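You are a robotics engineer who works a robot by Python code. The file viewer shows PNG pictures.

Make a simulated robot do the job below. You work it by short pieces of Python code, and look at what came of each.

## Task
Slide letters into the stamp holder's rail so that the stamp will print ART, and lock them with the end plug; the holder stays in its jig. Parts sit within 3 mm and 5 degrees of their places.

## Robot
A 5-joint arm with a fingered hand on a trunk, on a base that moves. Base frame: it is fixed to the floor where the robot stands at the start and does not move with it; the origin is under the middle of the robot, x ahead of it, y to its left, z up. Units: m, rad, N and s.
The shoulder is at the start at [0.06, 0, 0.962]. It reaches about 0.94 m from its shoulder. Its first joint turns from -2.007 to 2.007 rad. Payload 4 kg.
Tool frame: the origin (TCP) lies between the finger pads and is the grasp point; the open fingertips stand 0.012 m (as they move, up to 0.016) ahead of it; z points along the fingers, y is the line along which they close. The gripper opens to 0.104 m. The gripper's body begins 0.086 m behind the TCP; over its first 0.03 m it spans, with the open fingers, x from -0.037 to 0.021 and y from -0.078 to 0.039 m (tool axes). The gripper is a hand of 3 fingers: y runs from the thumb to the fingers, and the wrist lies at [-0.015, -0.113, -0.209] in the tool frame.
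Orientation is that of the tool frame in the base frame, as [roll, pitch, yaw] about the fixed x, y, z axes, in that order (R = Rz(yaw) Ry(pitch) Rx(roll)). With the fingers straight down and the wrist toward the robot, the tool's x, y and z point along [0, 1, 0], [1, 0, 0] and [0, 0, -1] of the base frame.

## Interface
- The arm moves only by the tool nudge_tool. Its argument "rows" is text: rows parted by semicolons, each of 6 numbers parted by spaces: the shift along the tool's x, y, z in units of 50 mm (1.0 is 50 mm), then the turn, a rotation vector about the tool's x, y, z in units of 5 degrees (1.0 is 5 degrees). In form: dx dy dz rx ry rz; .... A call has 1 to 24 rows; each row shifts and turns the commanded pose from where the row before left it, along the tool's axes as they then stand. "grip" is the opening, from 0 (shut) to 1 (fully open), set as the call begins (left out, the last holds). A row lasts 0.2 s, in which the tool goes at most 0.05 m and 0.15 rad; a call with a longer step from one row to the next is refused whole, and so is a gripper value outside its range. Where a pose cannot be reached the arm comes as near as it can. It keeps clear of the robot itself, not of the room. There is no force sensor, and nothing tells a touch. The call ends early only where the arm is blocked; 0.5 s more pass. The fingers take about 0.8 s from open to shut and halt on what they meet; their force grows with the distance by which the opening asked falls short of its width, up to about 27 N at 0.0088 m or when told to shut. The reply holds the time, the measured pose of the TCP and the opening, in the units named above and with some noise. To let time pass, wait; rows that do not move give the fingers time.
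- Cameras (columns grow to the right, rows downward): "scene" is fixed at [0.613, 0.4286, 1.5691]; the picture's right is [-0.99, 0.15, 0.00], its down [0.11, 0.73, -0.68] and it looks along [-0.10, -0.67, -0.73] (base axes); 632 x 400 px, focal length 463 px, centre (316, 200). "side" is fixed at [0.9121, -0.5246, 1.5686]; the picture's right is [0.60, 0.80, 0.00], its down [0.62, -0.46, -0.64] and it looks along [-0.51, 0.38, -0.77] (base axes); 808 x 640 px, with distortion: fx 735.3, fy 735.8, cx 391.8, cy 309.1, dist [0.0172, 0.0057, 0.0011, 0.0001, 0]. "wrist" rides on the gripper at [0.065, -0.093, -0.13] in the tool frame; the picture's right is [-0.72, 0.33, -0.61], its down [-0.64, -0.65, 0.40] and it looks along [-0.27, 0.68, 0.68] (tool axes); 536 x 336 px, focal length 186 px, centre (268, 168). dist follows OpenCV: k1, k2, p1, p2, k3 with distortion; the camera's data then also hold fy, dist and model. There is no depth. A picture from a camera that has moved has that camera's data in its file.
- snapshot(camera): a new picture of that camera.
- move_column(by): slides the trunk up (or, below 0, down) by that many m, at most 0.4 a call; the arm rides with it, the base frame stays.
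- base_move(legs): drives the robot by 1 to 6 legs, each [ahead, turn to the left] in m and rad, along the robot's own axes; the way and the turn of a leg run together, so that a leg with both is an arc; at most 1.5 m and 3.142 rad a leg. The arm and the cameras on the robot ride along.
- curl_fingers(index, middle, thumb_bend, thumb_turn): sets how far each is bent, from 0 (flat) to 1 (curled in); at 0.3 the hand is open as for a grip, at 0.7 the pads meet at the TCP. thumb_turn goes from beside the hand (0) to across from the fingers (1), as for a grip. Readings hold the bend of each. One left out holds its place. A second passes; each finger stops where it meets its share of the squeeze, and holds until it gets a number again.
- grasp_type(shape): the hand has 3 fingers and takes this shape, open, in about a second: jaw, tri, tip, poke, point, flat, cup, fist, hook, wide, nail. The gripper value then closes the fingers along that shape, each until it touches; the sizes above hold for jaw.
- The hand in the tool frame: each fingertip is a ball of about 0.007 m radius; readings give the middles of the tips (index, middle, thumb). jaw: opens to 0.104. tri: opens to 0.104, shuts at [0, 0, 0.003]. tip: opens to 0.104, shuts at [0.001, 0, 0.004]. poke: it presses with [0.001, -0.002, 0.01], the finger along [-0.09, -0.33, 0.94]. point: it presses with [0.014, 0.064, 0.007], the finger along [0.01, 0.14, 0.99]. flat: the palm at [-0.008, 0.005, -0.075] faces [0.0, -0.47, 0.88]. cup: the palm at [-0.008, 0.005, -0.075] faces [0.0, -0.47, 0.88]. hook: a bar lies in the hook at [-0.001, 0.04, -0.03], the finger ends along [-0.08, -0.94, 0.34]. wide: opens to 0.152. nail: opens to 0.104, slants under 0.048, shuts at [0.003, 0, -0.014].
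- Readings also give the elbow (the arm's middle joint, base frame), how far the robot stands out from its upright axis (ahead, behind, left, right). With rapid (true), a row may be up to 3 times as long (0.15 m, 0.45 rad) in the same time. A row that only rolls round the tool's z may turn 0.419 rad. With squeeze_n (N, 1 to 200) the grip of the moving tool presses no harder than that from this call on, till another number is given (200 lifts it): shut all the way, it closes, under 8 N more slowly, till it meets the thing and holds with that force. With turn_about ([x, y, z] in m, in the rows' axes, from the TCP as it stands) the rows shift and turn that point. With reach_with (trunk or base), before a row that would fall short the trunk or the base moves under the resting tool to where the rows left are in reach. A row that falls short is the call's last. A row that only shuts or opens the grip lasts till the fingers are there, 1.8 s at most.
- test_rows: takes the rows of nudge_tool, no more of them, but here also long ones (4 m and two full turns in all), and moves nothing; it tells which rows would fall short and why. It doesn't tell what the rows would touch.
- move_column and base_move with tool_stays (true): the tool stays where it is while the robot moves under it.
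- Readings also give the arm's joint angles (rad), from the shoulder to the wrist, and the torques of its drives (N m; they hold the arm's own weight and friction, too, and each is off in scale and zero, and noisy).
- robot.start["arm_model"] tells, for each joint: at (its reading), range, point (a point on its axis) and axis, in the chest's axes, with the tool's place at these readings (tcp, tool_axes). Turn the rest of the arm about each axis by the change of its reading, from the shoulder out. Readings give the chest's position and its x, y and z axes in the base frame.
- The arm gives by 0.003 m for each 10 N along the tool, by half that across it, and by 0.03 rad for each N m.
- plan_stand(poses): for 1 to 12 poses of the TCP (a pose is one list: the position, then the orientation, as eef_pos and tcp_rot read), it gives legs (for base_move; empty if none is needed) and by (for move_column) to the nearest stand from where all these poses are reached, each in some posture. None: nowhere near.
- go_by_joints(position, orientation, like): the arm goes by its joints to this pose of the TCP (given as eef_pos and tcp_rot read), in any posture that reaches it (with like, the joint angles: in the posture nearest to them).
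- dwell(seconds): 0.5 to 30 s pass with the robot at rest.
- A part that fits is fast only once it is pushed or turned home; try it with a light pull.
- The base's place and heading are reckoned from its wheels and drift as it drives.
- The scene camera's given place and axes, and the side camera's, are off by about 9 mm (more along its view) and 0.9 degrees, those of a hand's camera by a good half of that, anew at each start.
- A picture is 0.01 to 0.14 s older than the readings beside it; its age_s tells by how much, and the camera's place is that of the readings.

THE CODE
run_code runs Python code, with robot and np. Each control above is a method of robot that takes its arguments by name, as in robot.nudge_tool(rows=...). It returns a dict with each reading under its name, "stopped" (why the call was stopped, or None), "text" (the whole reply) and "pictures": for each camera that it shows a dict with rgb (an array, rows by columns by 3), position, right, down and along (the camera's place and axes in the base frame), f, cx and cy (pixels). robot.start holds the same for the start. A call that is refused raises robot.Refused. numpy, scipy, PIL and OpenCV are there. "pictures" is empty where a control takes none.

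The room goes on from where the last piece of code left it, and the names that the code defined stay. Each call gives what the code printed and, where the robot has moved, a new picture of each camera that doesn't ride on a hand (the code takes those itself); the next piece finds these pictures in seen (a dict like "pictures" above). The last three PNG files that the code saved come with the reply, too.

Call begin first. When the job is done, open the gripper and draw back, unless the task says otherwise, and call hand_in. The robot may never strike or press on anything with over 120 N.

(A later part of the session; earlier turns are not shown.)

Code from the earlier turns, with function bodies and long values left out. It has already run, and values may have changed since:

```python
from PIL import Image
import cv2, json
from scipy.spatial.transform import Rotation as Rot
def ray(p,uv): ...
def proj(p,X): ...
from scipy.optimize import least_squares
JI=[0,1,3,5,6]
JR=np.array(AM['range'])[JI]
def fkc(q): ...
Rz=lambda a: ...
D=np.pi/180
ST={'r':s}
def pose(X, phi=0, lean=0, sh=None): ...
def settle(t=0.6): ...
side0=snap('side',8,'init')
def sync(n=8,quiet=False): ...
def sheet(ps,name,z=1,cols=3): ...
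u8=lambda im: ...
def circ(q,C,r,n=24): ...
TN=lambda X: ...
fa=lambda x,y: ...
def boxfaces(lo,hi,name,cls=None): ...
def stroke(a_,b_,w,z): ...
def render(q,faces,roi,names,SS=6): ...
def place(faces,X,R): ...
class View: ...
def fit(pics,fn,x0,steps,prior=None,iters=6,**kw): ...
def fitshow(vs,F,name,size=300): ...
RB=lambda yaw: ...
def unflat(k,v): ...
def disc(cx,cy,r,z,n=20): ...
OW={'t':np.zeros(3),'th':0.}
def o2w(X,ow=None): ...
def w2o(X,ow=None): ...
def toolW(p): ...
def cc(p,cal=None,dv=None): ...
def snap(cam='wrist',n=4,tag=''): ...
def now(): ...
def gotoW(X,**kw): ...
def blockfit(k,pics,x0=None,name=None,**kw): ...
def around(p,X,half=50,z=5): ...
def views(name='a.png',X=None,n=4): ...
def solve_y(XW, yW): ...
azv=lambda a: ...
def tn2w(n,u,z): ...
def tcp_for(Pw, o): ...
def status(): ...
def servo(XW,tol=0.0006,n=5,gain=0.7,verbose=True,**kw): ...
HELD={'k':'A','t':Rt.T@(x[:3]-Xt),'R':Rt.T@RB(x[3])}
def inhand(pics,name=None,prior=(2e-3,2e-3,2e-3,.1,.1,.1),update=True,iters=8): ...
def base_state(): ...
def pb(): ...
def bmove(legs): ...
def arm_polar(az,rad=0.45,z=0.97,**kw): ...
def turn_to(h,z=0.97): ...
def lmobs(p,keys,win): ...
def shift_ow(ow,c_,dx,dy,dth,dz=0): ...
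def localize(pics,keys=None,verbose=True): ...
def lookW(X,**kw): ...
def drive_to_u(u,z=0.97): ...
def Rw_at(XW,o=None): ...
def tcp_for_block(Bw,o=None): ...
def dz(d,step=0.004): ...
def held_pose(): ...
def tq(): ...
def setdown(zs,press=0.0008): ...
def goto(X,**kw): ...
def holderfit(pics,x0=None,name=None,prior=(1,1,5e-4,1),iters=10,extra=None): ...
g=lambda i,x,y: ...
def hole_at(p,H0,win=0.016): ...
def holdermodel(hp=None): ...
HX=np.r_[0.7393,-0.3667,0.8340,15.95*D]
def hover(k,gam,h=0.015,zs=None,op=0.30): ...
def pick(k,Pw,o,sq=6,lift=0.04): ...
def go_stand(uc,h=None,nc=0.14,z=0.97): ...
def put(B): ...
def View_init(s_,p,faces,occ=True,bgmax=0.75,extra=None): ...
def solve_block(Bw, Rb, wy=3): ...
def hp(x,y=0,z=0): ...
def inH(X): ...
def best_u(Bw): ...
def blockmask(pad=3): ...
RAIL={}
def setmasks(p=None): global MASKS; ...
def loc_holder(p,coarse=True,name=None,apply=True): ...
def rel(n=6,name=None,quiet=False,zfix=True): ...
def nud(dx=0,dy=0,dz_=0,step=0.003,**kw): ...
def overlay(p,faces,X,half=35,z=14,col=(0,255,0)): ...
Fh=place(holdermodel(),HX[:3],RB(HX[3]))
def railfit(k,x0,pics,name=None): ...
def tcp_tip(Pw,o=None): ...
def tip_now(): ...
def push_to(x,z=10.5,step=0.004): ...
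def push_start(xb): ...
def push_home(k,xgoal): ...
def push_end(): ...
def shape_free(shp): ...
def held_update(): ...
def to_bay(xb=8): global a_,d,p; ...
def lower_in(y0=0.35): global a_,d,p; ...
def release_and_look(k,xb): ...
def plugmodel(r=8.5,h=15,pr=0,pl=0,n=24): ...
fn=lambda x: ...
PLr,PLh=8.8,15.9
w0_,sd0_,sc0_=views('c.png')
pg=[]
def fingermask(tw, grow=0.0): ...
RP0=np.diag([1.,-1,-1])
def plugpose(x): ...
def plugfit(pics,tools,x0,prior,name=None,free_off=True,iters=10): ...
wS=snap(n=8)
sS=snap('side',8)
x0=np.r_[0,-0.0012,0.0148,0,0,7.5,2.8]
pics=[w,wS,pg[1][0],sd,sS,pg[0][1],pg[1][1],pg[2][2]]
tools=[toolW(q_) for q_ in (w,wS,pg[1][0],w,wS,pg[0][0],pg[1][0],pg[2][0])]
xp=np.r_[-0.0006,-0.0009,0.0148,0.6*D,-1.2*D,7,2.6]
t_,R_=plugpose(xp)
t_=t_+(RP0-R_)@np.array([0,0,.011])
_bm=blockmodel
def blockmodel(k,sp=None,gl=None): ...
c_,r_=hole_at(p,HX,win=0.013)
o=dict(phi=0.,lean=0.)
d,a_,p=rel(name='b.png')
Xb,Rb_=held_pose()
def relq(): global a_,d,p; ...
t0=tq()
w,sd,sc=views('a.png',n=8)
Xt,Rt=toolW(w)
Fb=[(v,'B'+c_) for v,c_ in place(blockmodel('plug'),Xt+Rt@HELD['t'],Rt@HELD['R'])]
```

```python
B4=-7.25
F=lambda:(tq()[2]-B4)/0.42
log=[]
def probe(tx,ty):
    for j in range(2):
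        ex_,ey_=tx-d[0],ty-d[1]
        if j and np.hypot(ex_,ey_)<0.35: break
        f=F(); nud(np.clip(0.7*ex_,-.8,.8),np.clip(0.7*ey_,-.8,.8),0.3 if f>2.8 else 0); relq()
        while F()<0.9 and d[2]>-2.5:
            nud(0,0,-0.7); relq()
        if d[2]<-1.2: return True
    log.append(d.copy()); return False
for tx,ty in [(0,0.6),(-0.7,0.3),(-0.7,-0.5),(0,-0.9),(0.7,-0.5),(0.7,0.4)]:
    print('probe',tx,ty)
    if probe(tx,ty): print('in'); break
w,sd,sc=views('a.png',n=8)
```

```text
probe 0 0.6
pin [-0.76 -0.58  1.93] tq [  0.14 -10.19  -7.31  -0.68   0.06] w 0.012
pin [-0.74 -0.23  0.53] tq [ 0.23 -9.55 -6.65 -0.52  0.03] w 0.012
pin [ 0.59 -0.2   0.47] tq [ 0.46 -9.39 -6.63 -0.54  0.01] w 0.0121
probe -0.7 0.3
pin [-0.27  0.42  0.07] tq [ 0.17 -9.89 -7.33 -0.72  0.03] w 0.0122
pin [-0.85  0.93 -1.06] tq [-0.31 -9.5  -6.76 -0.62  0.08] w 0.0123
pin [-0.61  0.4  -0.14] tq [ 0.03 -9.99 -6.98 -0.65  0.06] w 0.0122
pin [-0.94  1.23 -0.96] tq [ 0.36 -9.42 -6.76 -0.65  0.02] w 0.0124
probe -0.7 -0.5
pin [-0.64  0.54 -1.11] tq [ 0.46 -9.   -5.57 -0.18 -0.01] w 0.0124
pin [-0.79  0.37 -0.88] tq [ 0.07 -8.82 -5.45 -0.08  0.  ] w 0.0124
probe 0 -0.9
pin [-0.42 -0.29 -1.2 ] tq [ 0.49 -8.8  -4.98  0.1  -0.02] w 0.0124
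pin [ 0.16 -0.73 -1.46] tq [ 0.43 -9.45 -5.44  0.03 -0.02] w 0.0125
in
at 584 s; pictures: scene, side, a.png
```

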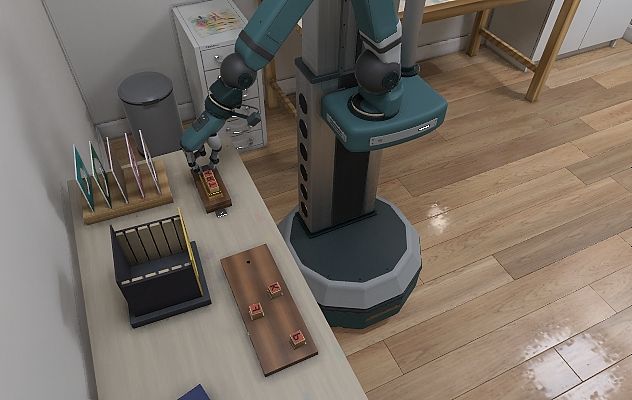

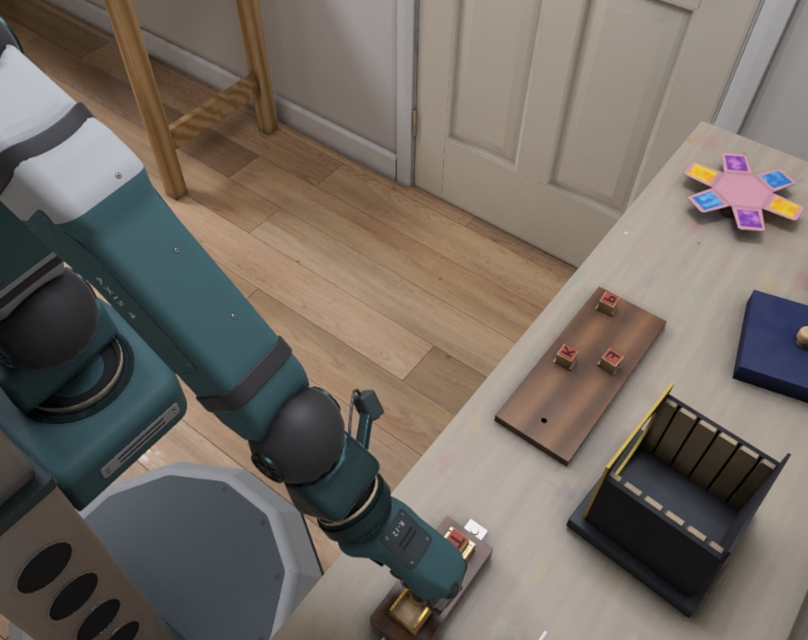

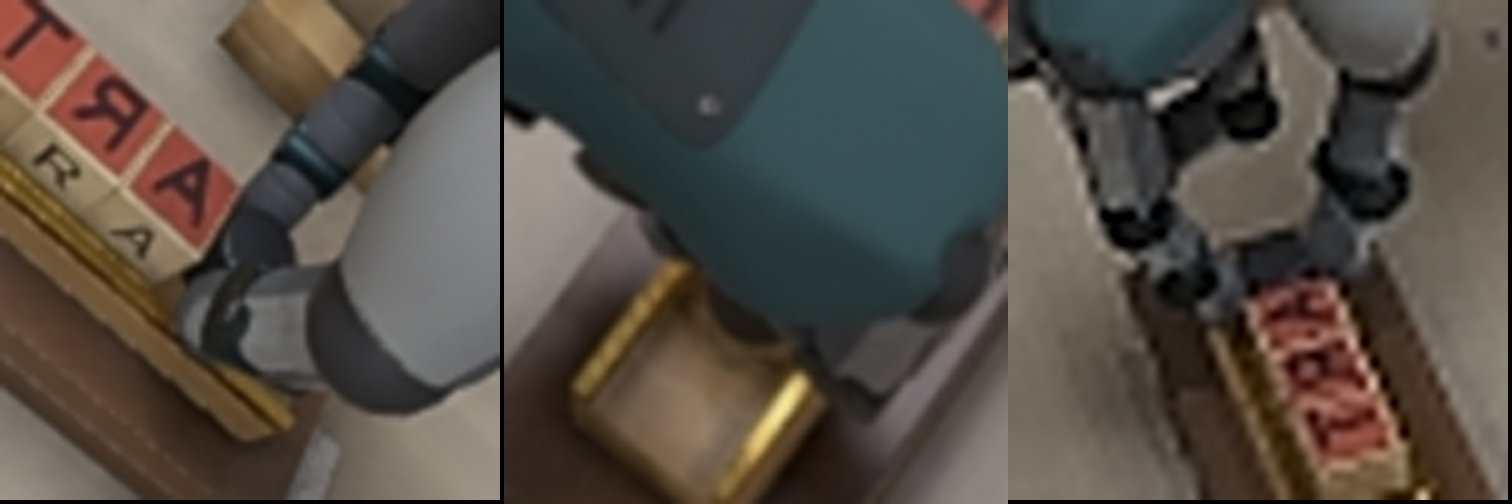

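```python
TQ0=np.array([0.35,-10.28,-7.24,-0.655,0.03])
def force():
    r=ST['r']; q=np.array(r['joint angles'])[JI]; C=np.array(r['chest axes']).T; p0_,R0__=fkc(q); P0=p0_+R0__@np.array([0,0,.008]); J=[]
    for i in range(5):
        q2=q.copy(); q2[i]+=1e-4; p1,R1=fkc(q2); J.append((p1+R1@np.array([0,0,.008])-P0)/1e-4)
    J=np.array(J)@C.T@Rz(-OW['th'])@RB(HX[3]); w_=1/np.array([.06,.15,.08,.015,.015])
    return -np.linalg.lstsq(J*w_[:,None],(tq()-TQ0)*w_,rcond=None)[0]
def relq():
    global d,a_,p
    d,a_,p=rel(quiet=True); print('pin',np.round(d,2),'force on hand',np.round(force(),1),'w',ST['r']['gripper_width'],'tips z',ST['r']['fingertips'][0][2],ST['r']['fingertips'][2][2])
relq()
for i in range(3):
    f=force()
    if abs(f[1])<0.6: break
    nud(np.clip(0.25*f[0],-.4,.4),np.clip(0.3*f[1],-.7,.7),0); relq()
for i in range(8):
    f=force(); nud(np.clip(0.2*f[0],-.3,.3),np.clip(0.2*f[1],-.4,.4),-0.8); relq()
    if force()[2]>8 or d[2]<-5.5: break
w,sd,sc=views('a.png',n=8)
Xt,Rt=toolW(w); Fb=[(v,'B'+c_) for v,c_ in place(blockmodel('plug'),Xt+Rt@HELD['t'],Rt@HELD['R'])]
Image.fromarray(overlay(w,Fh+Fb,held_pose()[0],30,13)).save('c.png')
```

```text
pin [ 0.1  -0.73 -1.12] force on hand [-0.4  2.4  1.5] w 0.0125 tips z 0.0039 0.0017
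pin [ 0.03 -0.61 -0.01] force on hand [-0.1  0.7  0.4] w 0.0125 tips z 0.0039 0.0018
pin [ 0.01 -0.57 -0.25] force on hand [-0.3  1.   0. ] w 0.0125 tips z 0.0039 0.0018
pin [-0.08 -0.04 -0.94] force on hand [0.  0.5 0.3] w 0.0125 tips z 0.0039 0.0018
pin [-0.09 -0.18 -1.01] force on hand [-0.1  0.2  2.7] w 0.0125 tips z 0.0039 0.0018
pin [-0.06 -0.14 -0.81] force on hand [-0.1 -0.1  4.8] w 0.0125 tips z 0.0039 0.0018
pin [-0.21  0.14 -1.48] force on hand [ 0.3 -0.3  5.6] w 0.0125 tips z 0.004 0.0018
pin [-0.07  0.11 -0.71] force on hand [ 0.3 -0.4  7.5] w 0.0126 tips z 0.004 0.0018
pin [ 0.02  0.95 -1.95] force on hand [0.4 0.7 8.3] w 0.0148 tips z 0.0035 0.0022
at 592 s; pictures: scene, side, a.png, c.png
```

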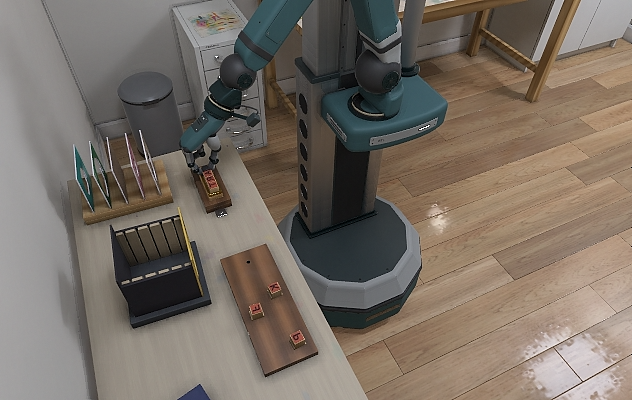

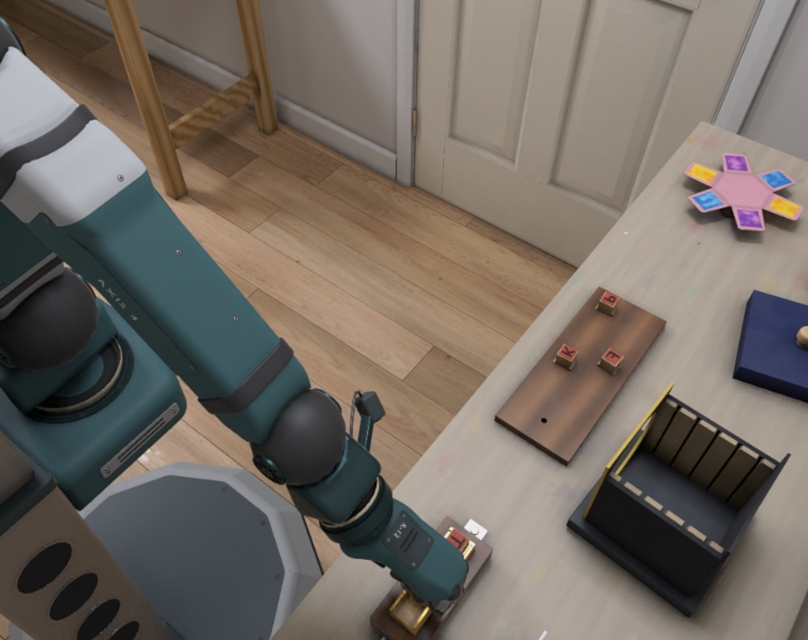

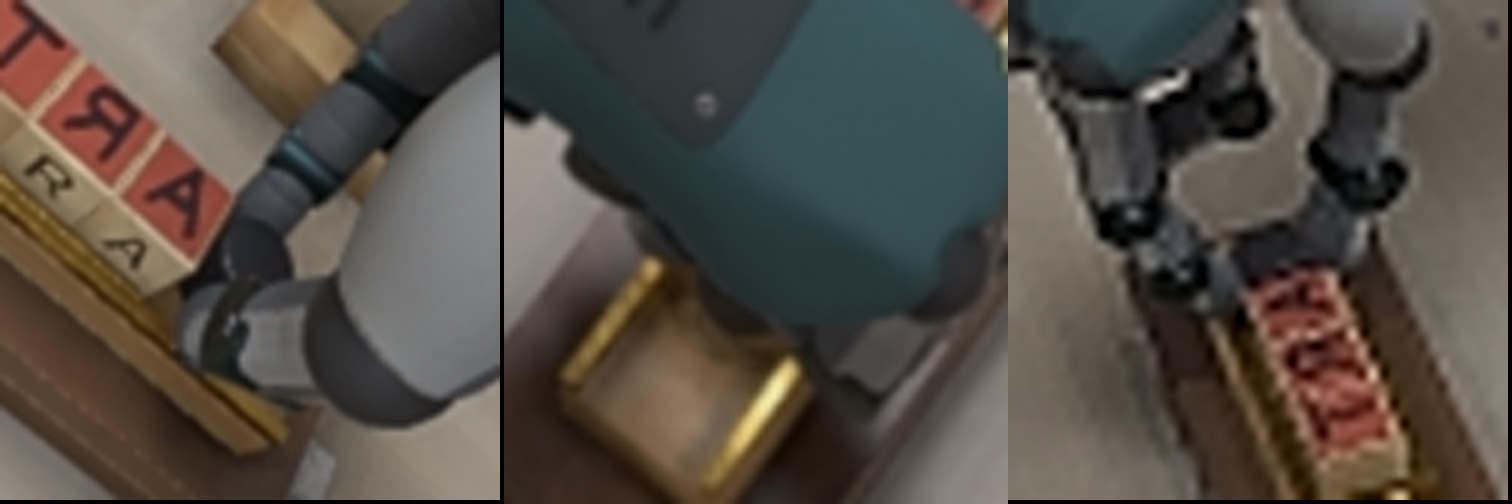

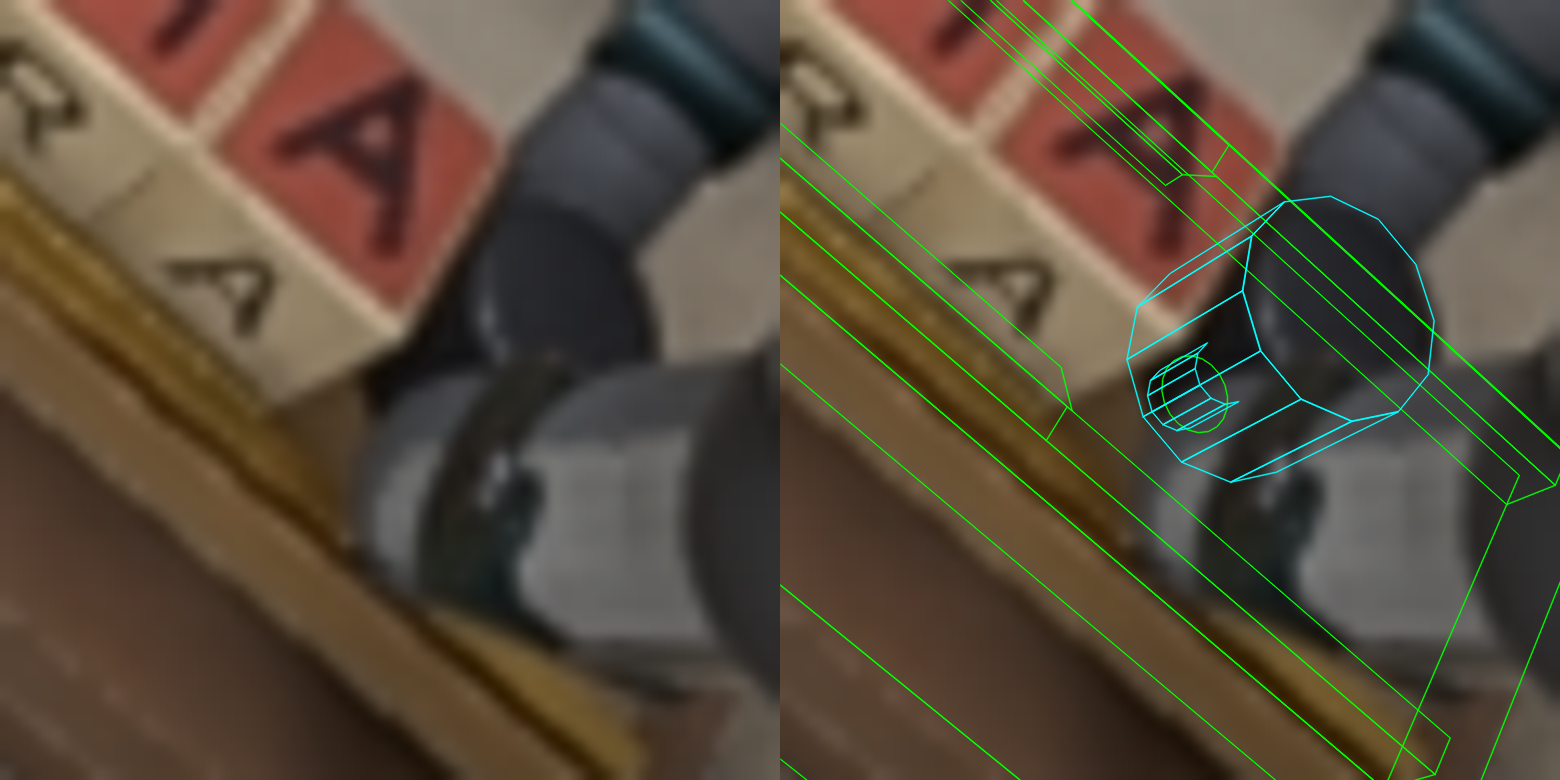

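```python
for i in range(8):
    nud(0,-0.1,0.8); relq()
    if force()[2]<0.6: break
nud(0,1.2,0); relq(); nud(0,-1.2,0); relq(); nud(0,-1.2,0); relq(); nud(0,1.2,0); relq()
nud(1.5,0,0); relq(); nud(-1.5,0,0); relq()
```

```text
pin [-0.1  1.1 -2. ] force on hand [ 0.7 -0.1  9.3] w 0.0151 tips z 0.0035 0.0025
pin [ 0.23  1.26 -2.45] force on hand [-0.7  0.5  7.5] w 0.0154 tips z 0.0035 0.0025
pin [ 0.58  0.1  -0.97] force on hand [-0.9  1.5  5.3] w 0.0154 tips z 0.0035 0.0016
pin [ 0.64 -0.23 -1.41] force on hand [-0.9  2.   3.5] w 0.0154 tips z 0.0035 0.0016
pin [ 0.14 -0.92 -0.45] force on hand [-0.2  2.3 -0.5] w 0.0144 tips z 0.004 0.0016
pin [ 0.26  0.52 -1.63] force on hand [-0.2  0.2  0.1] w 0.0144 tips z 0.004 0.0016
pin [ 0.81 -0.99 -0.22] force on hand [-0.3  1.8  1.9] w 0.0124 tips z 0.0037 0.0035
pin [ 0.02 -1.56 -0.73] force on hand [0.1 2.7 2.8] w 0.0121 tips z 0.0037 0.0035
pin [ 0.34 -1.22 -0.66] force on hand [-0.4  2.3  1.5] w 0.0121 tips z 0.0037 0.0035
pin [ 1.69 -0.7   0.02] force on hand [-0.5  0.9  1.3] w 0.012 tips z 0.0043 0.003
pin [ 0.13 -0.52 -0.73] force on hand [-0.4  1.1  1. ] w 0.012 tips z 0.0043 0.0034
at 603 s; pictures: scene, side
```

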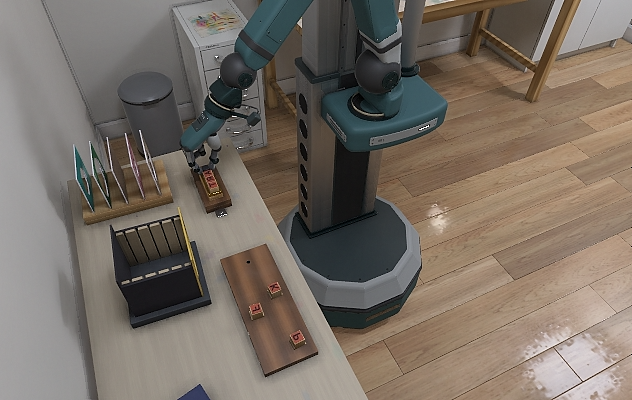

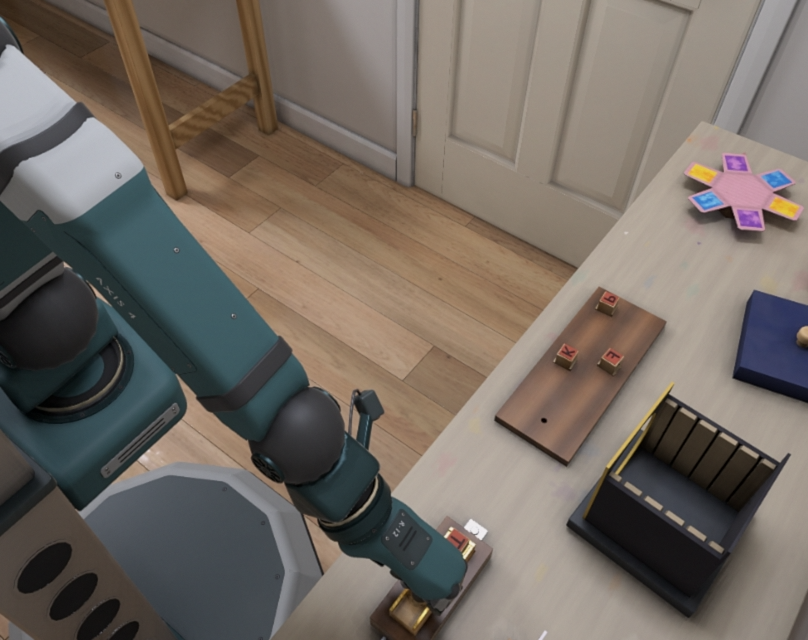

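```python
nud(0,0.6,0.3); relq()
for i in range(5):
    nud(0,0,1.0); relq()
nud(6,0,2,step=0.002); relq()
wA=snap(n=10)
gotoW(hp(10,0,65),quiet=True); gotoW(tn2w(0.58,-0.38,0.95),quiet=True); settle()
wS2=snap(n=10); sS2=snap('side',10)
for q_ in (wS,wS2): plugfit([q_],[toolW(q_)],xp,[2e-3,2e-3,1e-5,1e-3,1e-3,.01,.01])
for q_,s_ in ((wS,sS),(wS2,sS2)): plugfit([q_,s_],[toolW(q_)]*2,xp,[2e-3,2e-3,2e-3,.1,.1,.01,.01],free_off=False)
f=lambda q_:cv2.resize(u8(q_['img'][185:225,245:295]*1.7),None,fx=14,fy=14,interpolation=cv2.INTER_CUBIC)
sheet([f(wS),f(wS2)],'a.png',cols=2); print(wS['r']['fingertips'],wS2['r']['fingertips'])
```

```text
pin [ 0.39 -0.43 -0.48] force on hand [0.  0.8 2.7] w 0.012 tips z 0.0043 0.0034
pin [ 0.3  -0.22 -0.78] force on hand [-0.   0.7  1.2] w 0.012 tips z 0.0043 0.0034
pin [ 0.35 -0.56  1.72] force on hand [ 0.   0.6 -0.2] w 0.012 tips z 0.0043 0.0034
pin [0.42 0.14 1.97] force on hand [-0.3 -0.3  0.5] w 0.0109 tips z 0.0034 0.0029
pin [ 0.17 -0.16  2.32] force on hand [ 0.  -0.1  0.2] w 0.011 tips z 0.0034 0.0029
pin [ 0.25 -0.29  3.8 ] force on hand [-0.2 -0.2  0.4] w 0.011 tips z 0.0034 0.0029
pin [ 5.85 -0.7   7.51] force on hand [ 0.  0. -0.] w 0.0117 tips z 0.004 0.0023
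t mm [-0.9  -0.75 14.8 ] tilt [ 0.6 -1.2] pin l,r [7.  2.6] offs [] e 5.6
t mm [-0.87 -1.16 14.8 ] tilt [ 0.6 -1.2] pin l,r [7.  2.6] offs [] e 5.6
t mm [-0.62 -1.31 14.37] tilt [ 2.  -2.9] pin l,r [7.  2.6] offs [] e 6.1
t mm [ 0.56 -0.36 14.39] tilt [-1.1 -6.6] pin l,r [7.  2.6] offs [] e 5.8
[[0.0002, 0.0121, 0.0044], [-0.0085, -0.002, -0.0583], [0.0, -0.0153, 0.003]] [[0.0006, 0.0117, 0.0039], [-0.0085, -0.002, -0.0583], [0.0005, -0.016, 0.0023]]
at 614 s; pictures: scene, side, a.png
```

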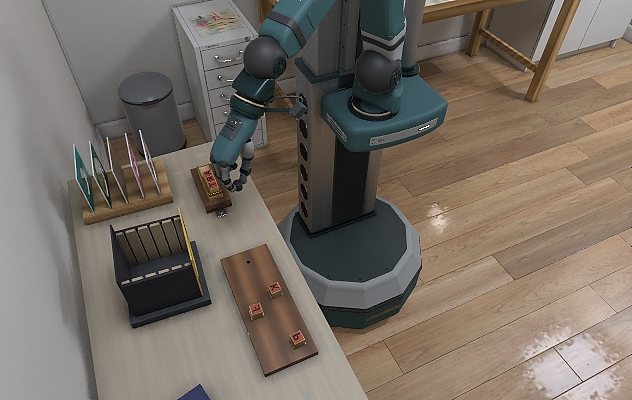

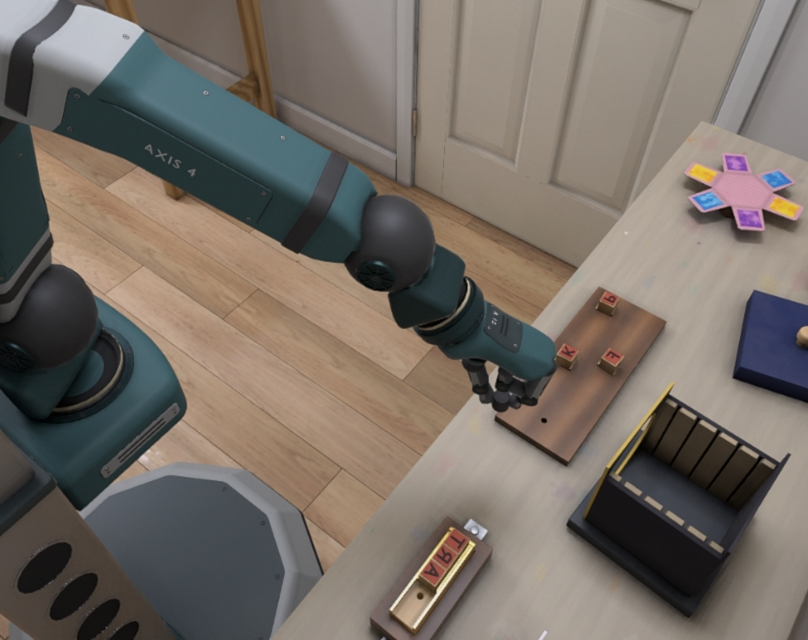

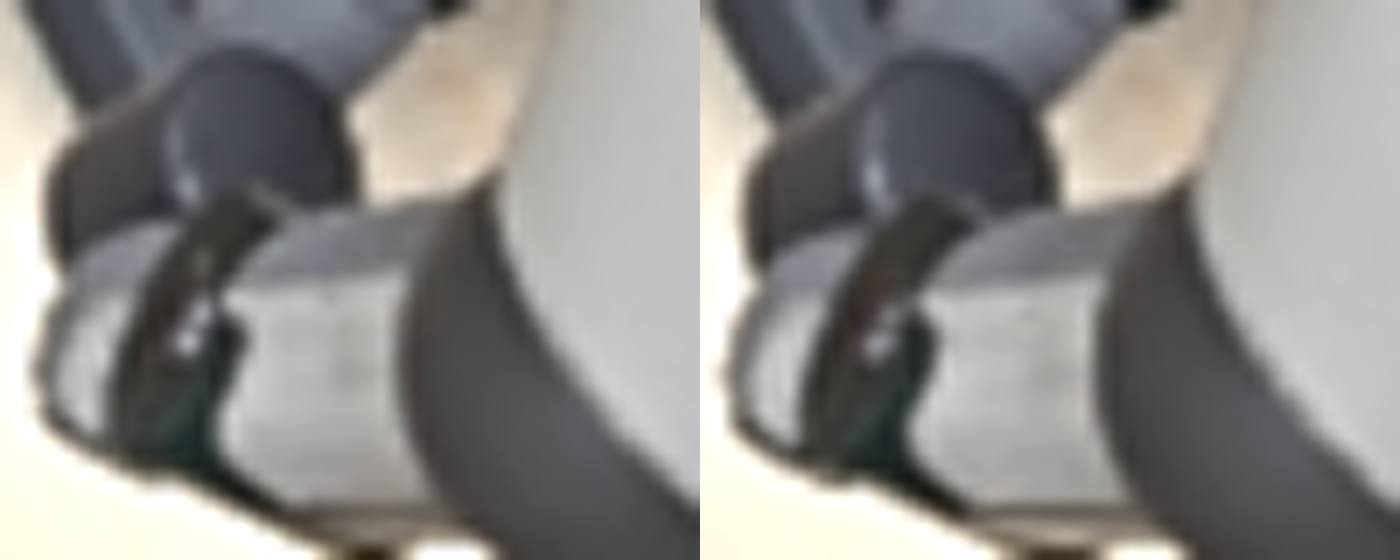

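```python
def ik(XW,phi,lean,dzc=0):
    X=w2o(XW); R=pose(X,phi,lean); r=ST['r']; C=np.array(r['chest axes']).T; c0=np.array(r['chest position'])+[0,0,dzc]
    def f(q):
        p_,R_=fkc(q); return np.r_[c0+C@p_-X,0.3*Rot.from_matrix(C@R_@R.T).as_rotvec()]
    so=least_squares(f,np.array(r['joint angles'])[JI]); return so.x,bool(np.all((so.x>JR[:,0]+.05)&(so.x<JR[:,1]-.05))) and so.cost<1e-6
qs=cc(side0); print(TN(qs['position']),qs['position'][2])
for X in (tn2w(0.63,-0.56,1.25),tn2w(0.66,-0.55,1.22)):
  for ph,le in ((0,50),(-40,30),(-60,30),(40,60),(-70,10),(-30,50)):
    q,ok=ik(X,ph*D,le*D); R=Rw_at(X,dict(phi=ph*D,lean=le*D)); v=R.T@(qs['position']-X); dist=np.linalg.norm(v)
    print(ph,le,np.round(q,2),ok,'cam dir in tool',np.round(v/dist,2),round(dist,2),np.round(proj(qs,X)[0]))
```

```text
[ 0.7422 -0.7602] 1.5757182651695059
0 50 [ 1.52 -0.39  2.05 -0.03 -0.  ] False cam dir in tool [-0.52  0.79 -0.33] 0.4 [461. 367.]
-40 30 [ 1.47 -0.28  1.74  0.51 -0.7 ] False cam dir in tool [-0.95  0.17 -0.27] 0.4 [461. 367.]
-60 30 [ 1.44 -0.29  1.76  0.5  -1.05] False cam dir in tool [-0.99 -0.11 -0.07] 0.4 [461. 367.]
40 60 [ 1.56 -0.39  2.22 -0.38  0.7 ] False cam dir in tool [ 0.11  0.96 -0.26] 0.4 [461. 367.]
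-70 10 [ 1.43 -0.09  1.41  1.   -1.22] True cam dir in tool [-0.88 -0.45 -0.17] 0.4 [461. 367.]
-30 50 [ 1.48 -0.39  2.04 -0.03 -0.52] False cam dir in tool [-0.87  0.48 -0.12] 0.4 [461. 367.]
0 50 [ 1.5  -0.3   2.06 -0.14 -0.  ] False cam dir in tool [-0.51  0.75 -0.42] 0.42 [512. 413.]
-40 30 [ 1.45 -0.2   1.76  0.42 -0.7 ] True cam dir in tool [-0.93  0.12 -0.35] 0.42 [512. 413.]
-60 30 [ 1.43 -0.21  1.78  0.4  -1.05] True cam dir in tool [-0.97 -0.16 -0.15] 0.42 [512. 413.]
40 60 [ 1.54 -0.28  2.21 -0.49  0.7 ] False cam dir in tool [ 0.14  0.93 -0.35] 0.42 [512. 413.]
-70 10 [ 1.42 -0.03  1.43  0.92 -1.22] True cam dir in tool [-0.83 -0.5  -0.24] 0.42 [512. 413.]
-30 50 [ 1.46 -0.3   2.05 -0.13 -0.52] False cam dir in tool [-0.87  0.44 -0.21] 0.42 [512. 413.]
at 614 s; pictures: none, as the robot has not moved
```

```python
ST['r']=robot.move_column(by=0.25); sync(6); print(ST['r']['chest position'])
pg2=[]
X=tn2w(0.64,-0.585,1.31)
for ph,le in ((0,50),(-50,30),(-70,5),(30,55)):
    q,ok=ik(X,ph*D,le*D); print(np.round(q,2),ok)
    if not ok: continue
    gotoW(X,quiet=True,phi=ph*D,lean=le*D); settle(1.0); pg2.append((snap(n=6),snap('side',10)))
sheet([u8(around(t[1],toolW(t[0])[0]+toolW(t[0])[1][:,2]*0.008,55,7)*1.5) for t in pg2],'a.png',cols=2)
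```

```text
sync: dX mm [  0.6   -0.23 249.98] dR [ 0.    0.04 -0.04] res 0.0009
[0.3168, -0.5989, 1.2119]
[ 1.57 -0.2   2.45 -0.63 -0.  ] True
[ 1.5  -0.22  2.23 -0.04 -0.87] True
[ 1.48 -0.08  1.9   0.59 -1.22] True
[ 1.6  -0.13  2.51 -0.84  0.52] True
at 632 s; pictures: scene, side, a.png
```

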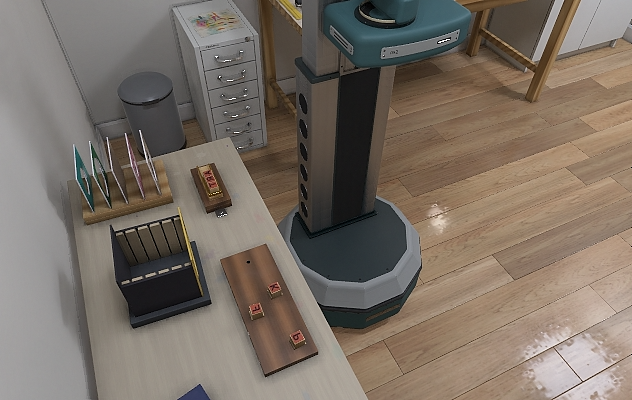

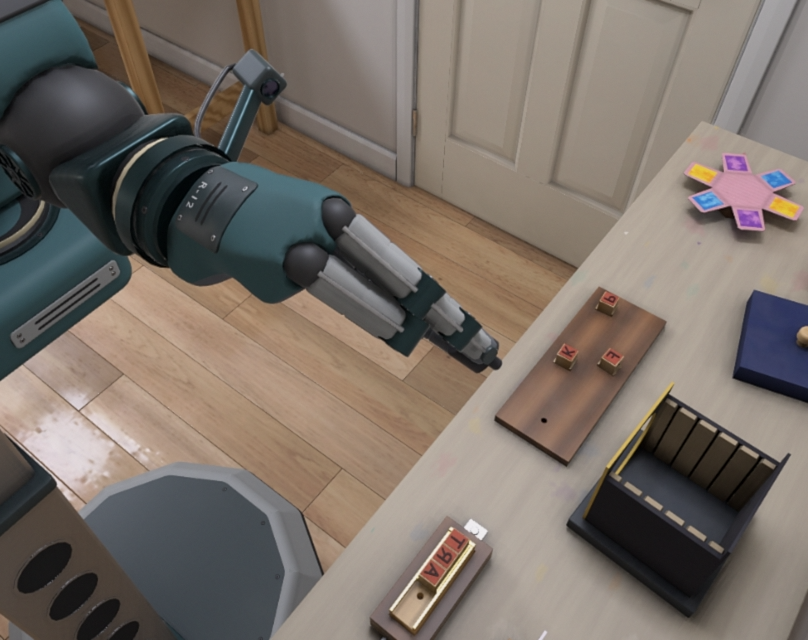

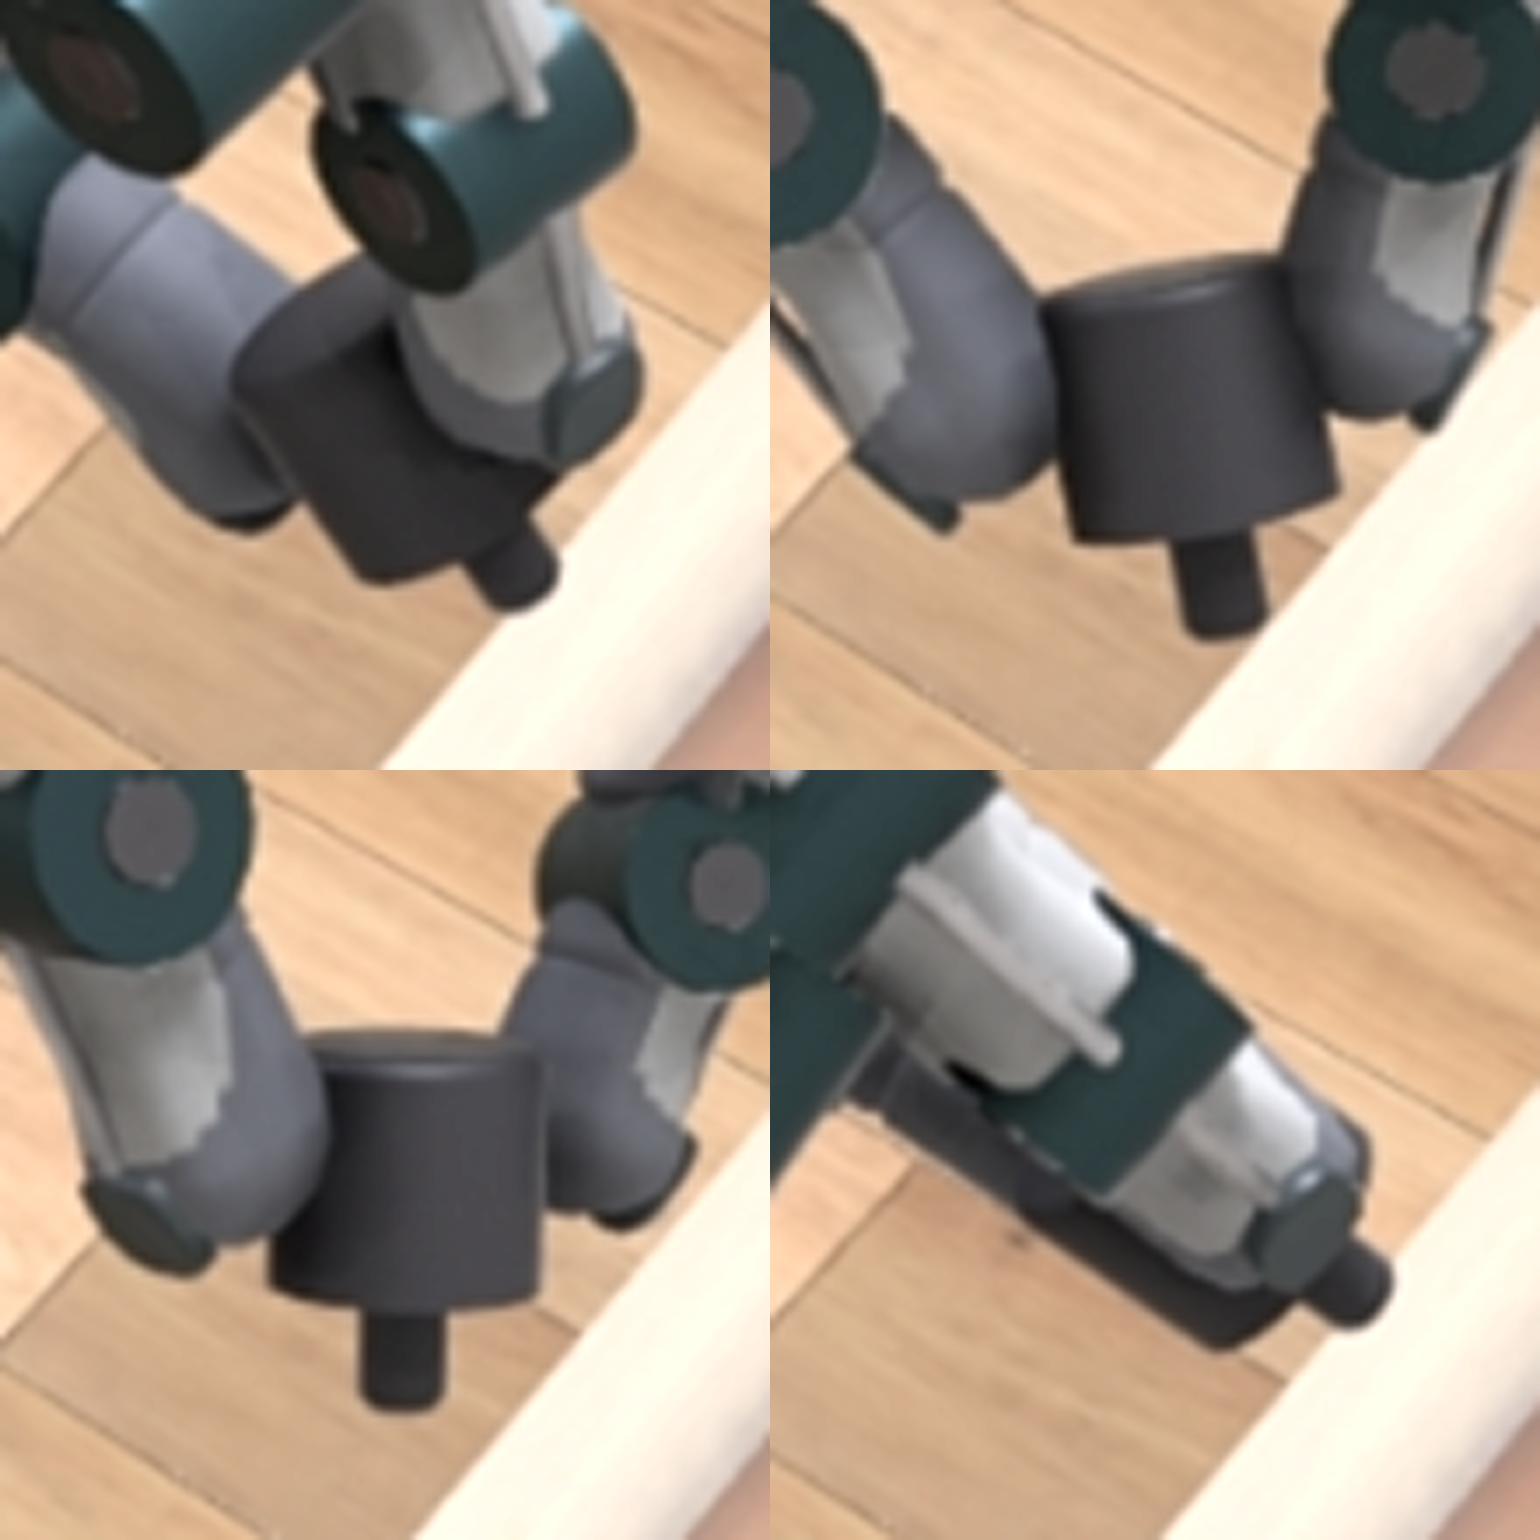

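```python
def plugmodel(r=8.9,h=16,pr=0,pl=0,n=24):
    t=np.linspace(0,2*np.pi,n+1); F=[]
    def wall(r0,r1,z0,z1,nm):
        return [(np.array([(r0*np.cos(a0),r0*np.sin(a0),z0),(r0*np.cos(a1),r0*np.sin(a1),z0),(r1*np.cos(a1),r1*np.sin(a1),z1),(r1*np.cos(a0),r1*np.sin(a0),z1)]),nm) for a0,a1 in zip(t[:-1],t[1:])]
    if pl: F+=wall(pr-.8,pr,-pl,-pl+1,'pin')+wall(pr,pr,-pl+1,0,'pin')
    F+=wall(r,r,0,h-.5,'s')+wall(r,r-.5,h-.5,h,'top')+[(disc(0,0,r-.5,h,n),'top')]
    return [(v*1e-3,c_) for v,c_ in F]
PLr,PLh=8.9,16.4
tools=[toolW(t[0]) for t in pg2]; pics=[t[1] for t in pg2]
# rough picture offsets from the pin tips seen above
tipuv=[(528,592),(1226-770,632),(402,1404-770),(1368-770,1303-770)]
xp=np.r_[-0.0006,-0.0010,0.0146,0.,-3*D,8,2.8]
def pintip(x):
    t_,R_=plugpose(x); return t_+(RP0-R_)@np.array([0,0,.011])+R_@np.array([0,0,-x[5]*1e-3])
tools2=[]
for (X,R),q_,uv in zip(tools,pics,tipuv):
    q=cc(q_); c0=np.floor(proj(q,X+R[:,2]*0.008)[0]); px=c0-55+np.array(uv)/7-.5; T_=X+R@pintip(xp); o_,v_=ray(q,px); off=o_+v_*((T_-o_)@v_)-T_
    print(np.round(np.array([off@q['right'],off@q['down']])*1e3,2)); tools2.append((X+off,R))
xq=plugfit(pics,tools2,xp,[1e-5,1e-5,1e-5,.3,.3,2,1],'b.png',iters=14)
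for i in range(4): plugfit([pics[i]],[tools2[i]],xq,[1e-5,1e-5,1e-5,.1,.1,.01,.01])
```

```text
[1.74 0.91]
[1.92 0.8 ]
[0.67 0.68]
[2.72 0.51]
t mm [-0.6 -1.  14.6] tilt [ 3.  -2.3] pin l,r [7.73 2.78] offs [0.9 0.3 1.2 0.3 1.  0.5 0.8 0.4] e 4.2
t mm [-0.6 -1.  14.6] tilt [ 2.4 -2.8] pin l,r [7.73 2.78] offs [0.8 0.3] e 3.5
t mm [-0.6 -1.  14.6] tilt [ 2.4 -3. ] pin l,r [7.74 2.79] offs [1.1 0.3] e 4.4
t mm [-0.6  -1.   14.61] tilt [ 3.6 -1.7] pin l,r [7.73 2.77] offs [1.2 0.5] e 4.0
t mm [-0.6 -1.  14.6] tilt [ 3.4 -2.2] pin l,r [7.74 2.78] offs [0.7 0.4] e 4.9
at 632 s; pictures: b.png
```

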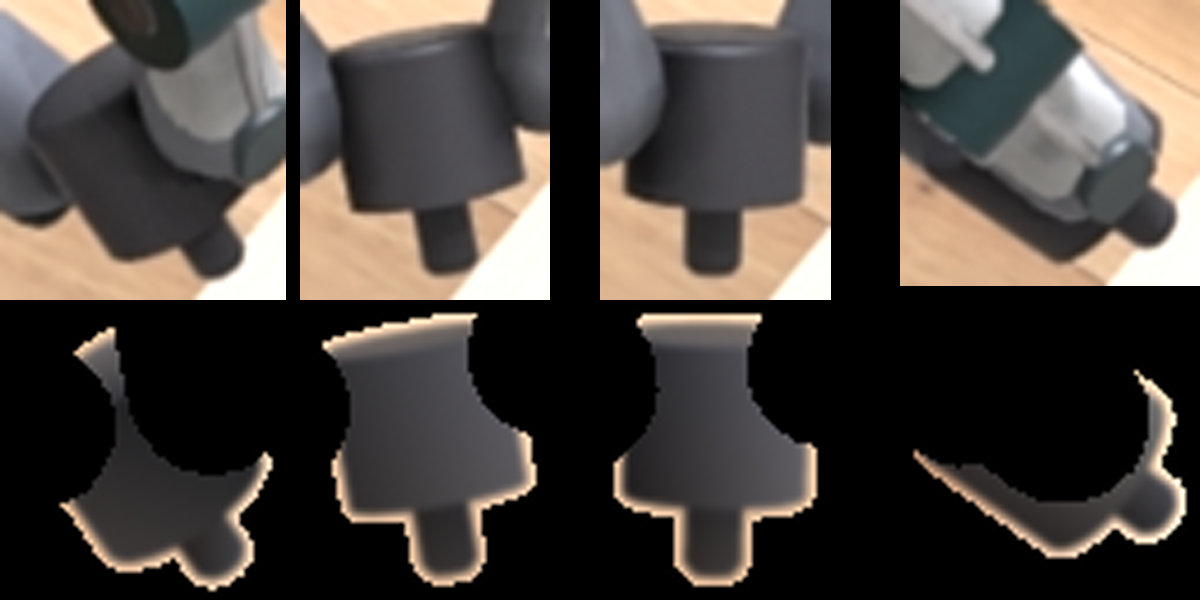

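```python
A_=[];b_=[]
ex=[(0.9,0.3),(1.2,0.3),(1.0,0.5),(0.8,0.4)]
for (X,R),(X2,_),q_,e_ in zip(tools,tools2,pics,ex):
    P2=np.array([q_['right'],q_['down']]); A_.append(np.c_[np.eye(2),P2@R]); b_.append(P2@(X2-X)*1e3+e_)
A_=np.vstack(A_+[np.c_[np.zeros((3,2)),np.eye(3)*0.5]]); b_=np.r_[np.concatenate(b_),0,0,0]; so=np.linalg.lstsq(A_,b_,rcond=None)[0]; print('cam off',so[:2],'tool off',so[2:],'res',np.round(A_@so-b_,2))
xq[5]=7.9
for q_ in (wS2,pg2[0][0],pg2[1][0],pg2[3][0]): plugfit([q_],[toolW(q_)],xq,[2e-3,2e-3,1e-5,1e-3,1e-3,.01,.01])
gotoW(tn2w(0.58,-0.50,1.22),quiet=True,phi=0,lean=0)
ST['r']=robot.move_column(by=-0.25); sync(6); status(); print(ST['r']['chest position'])
```

```text
cam off [2.6325 0.853 ] tool off [ 0.3681 -0.246   0.4513] res [ 0.36 -0.19 -0.58  0.22  0.6   0.1  -0.37 -0.13  0.18 -0.12  0.23]
t mm [-0.67 -0.92 14.6 ] tilt [ 3.  -2.3] pin l,r [7.9  2.78] offs [] e 5.9
t mm [-1.26 -0.66 14.6 ] tilt [ 3.  -2.3] pin l,r [7.9  2.78] offs [] e 6.8
t mm [-0.66 -0.45 14.6 ] tilt [ 3.  -2.3] pin l,r [7.9  2.78] offs [] e 6.4
t mm [-0.45 -0.61 14.6 ] tilt [ 3.  -2.3] pin l,r [7.9  2.78] offs [] e 9.0
sync: dX mm [  -0.93   -0.76 -249.71] dR [-0.05 -0.01 -0.02] res 0.0007
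TCP(W) [ 0.6927 -0.3232  0.9714] tn [ 0.5777 -0.5006] clos az rel 11.5 phi,lean 0.0 0.0 meas-cmd [-1.1 -0.5  1.1] w 0.0125 tips [0.0011, 0.0114, 0.0036] [0.0014, -0.0153, 0.0019] tq [ 0.27 -7.56 -8.22 -0.7   0.03]
[0.3163, -0.5994, 0.9636]
at 637 s; pictures: scene, side
```

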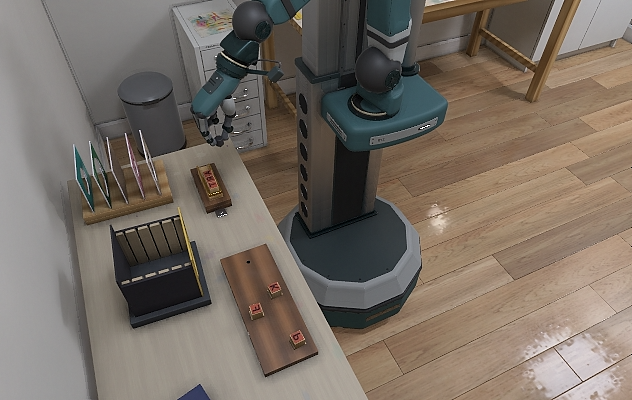

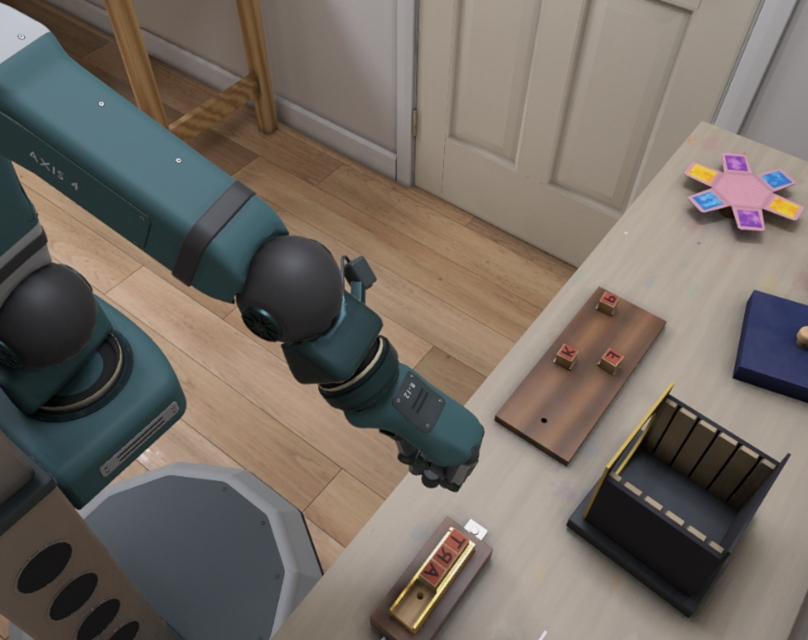

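```python
def blockmodel(k,sp=None,gl=None):
    if k=='plug': return [(v+[0,0,0.0079],c_) for v,c_ in plugmodel(PLr,PLh,2.8,7.9,n=12)]
    return _bm(k,sp,gl)
R_=plugpose(xq)[1]
so=least_squares(lambda v:(Rw_at(hp(0,0,22),dict(phi=v[0],lean=v[1]))@R_)[:2,2],[0,0]); o=dict(phi=so.x[0],lean=so.x[1]); print(so.x/D)
gotoW(tn2w(0.58,-0.38,0.93),quiet=True,**o); settle(); q_=snap(n=10)
xq[2]=0.0147; x1=plugfit([q_],[toolW(q_)],xq,[2e-3,2e-3,1e-5,1e-3,1e-3,.01,.01],'c.png')
xq[:2]=x1[:2]+[0.0001,-0.0001]; HELD.update(t=pintip(xq),R=R_); print(HELD['t']*1e3)
p=lookW(hp(22,10,72)); loc_holder(p,coarse=False); c_,r_=hole_at(p,HX,win=0.013); print('hole seen at',inH(c_),r_)
for k in 'TRA': railfit(k,RAIL[k],[p])
gotoW(tcp_for_block(hp(6,0,30),o),quiet=True); servo(tcp_for_block(hp(5,0,4),o),step=.008,n=1,tol=0.001)
TQs=[tq()]; nud(-3.5,0,-1,step=.0015); TQs.append(tq()); relq()
for i in range(4):
    if np.hypot(d[0],d[1])<0.4: break
    nud(np.clip(-0.55*d[0],-1,1),np.clip(-0.55*d[1],-1,1),0.4*(2.2-d[2])); relq(); TQs.append(tq())
TQ0=np.mean(TQs,0); print(TQ0); views('a.png');
```

```text
[3.5916 3.0913]
t mm [-0.83 -1.44 14.7 ] tilt [ 3.  -2.3] pin l,r [7.9  2.78] offs [] e 5.1
[-1.4928 -2.5401 22.5581]
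t 641.8 pos [ 0.7563 -0.378   0.9047] err mm [ 1.8 -0.2 -1.2] rot err deg [ 0.04 -0.02 -0.25] w 0.0136 stop None
holder seen off by [-0.35 -0.46 -0.19] deg -0.12 e 4.8
hole seen at [-0.4219 -0.3545  0.    ] 3.2867668
T in holder frame [-60.01  -1.05   1.37] yaw -0.3 e 5.2
R in holder frame [-40.14  -0.58   0.36] yaw -0.4 e 6.4
A in holder frame [-20.17  -0.6   -0.11] yaw 0.3 e 5.2
  servo [[-0.8, 0.6, -0.1], [1.1, 0.4, 0.1]]
pin [0.99 0.11 3.09] force on hand [ 0.1 -0.9  1.2] w 0.0136 tips z 0.004 0.0017
pin [0.02 0.56 3.22] force on hand [-0.  -0.7  0.9] w 0.0135 tips z 0.0036 0.0017
pin [-0.47 -0.39  2.23] force on hand [ 0.1 -0.6  0.8] w 0.0135 tips z 0.0036 0.0017
pin [-0.33 -0.09  2.58] force on hand [ 0.  -0.9  1.2] w 0.0135 tips z 0.0036 0.0017
[ 0.37  -9.888 -7.168 -0.69   0.034]
at 650 s; pictures: scene, side, c.png, a.png
```

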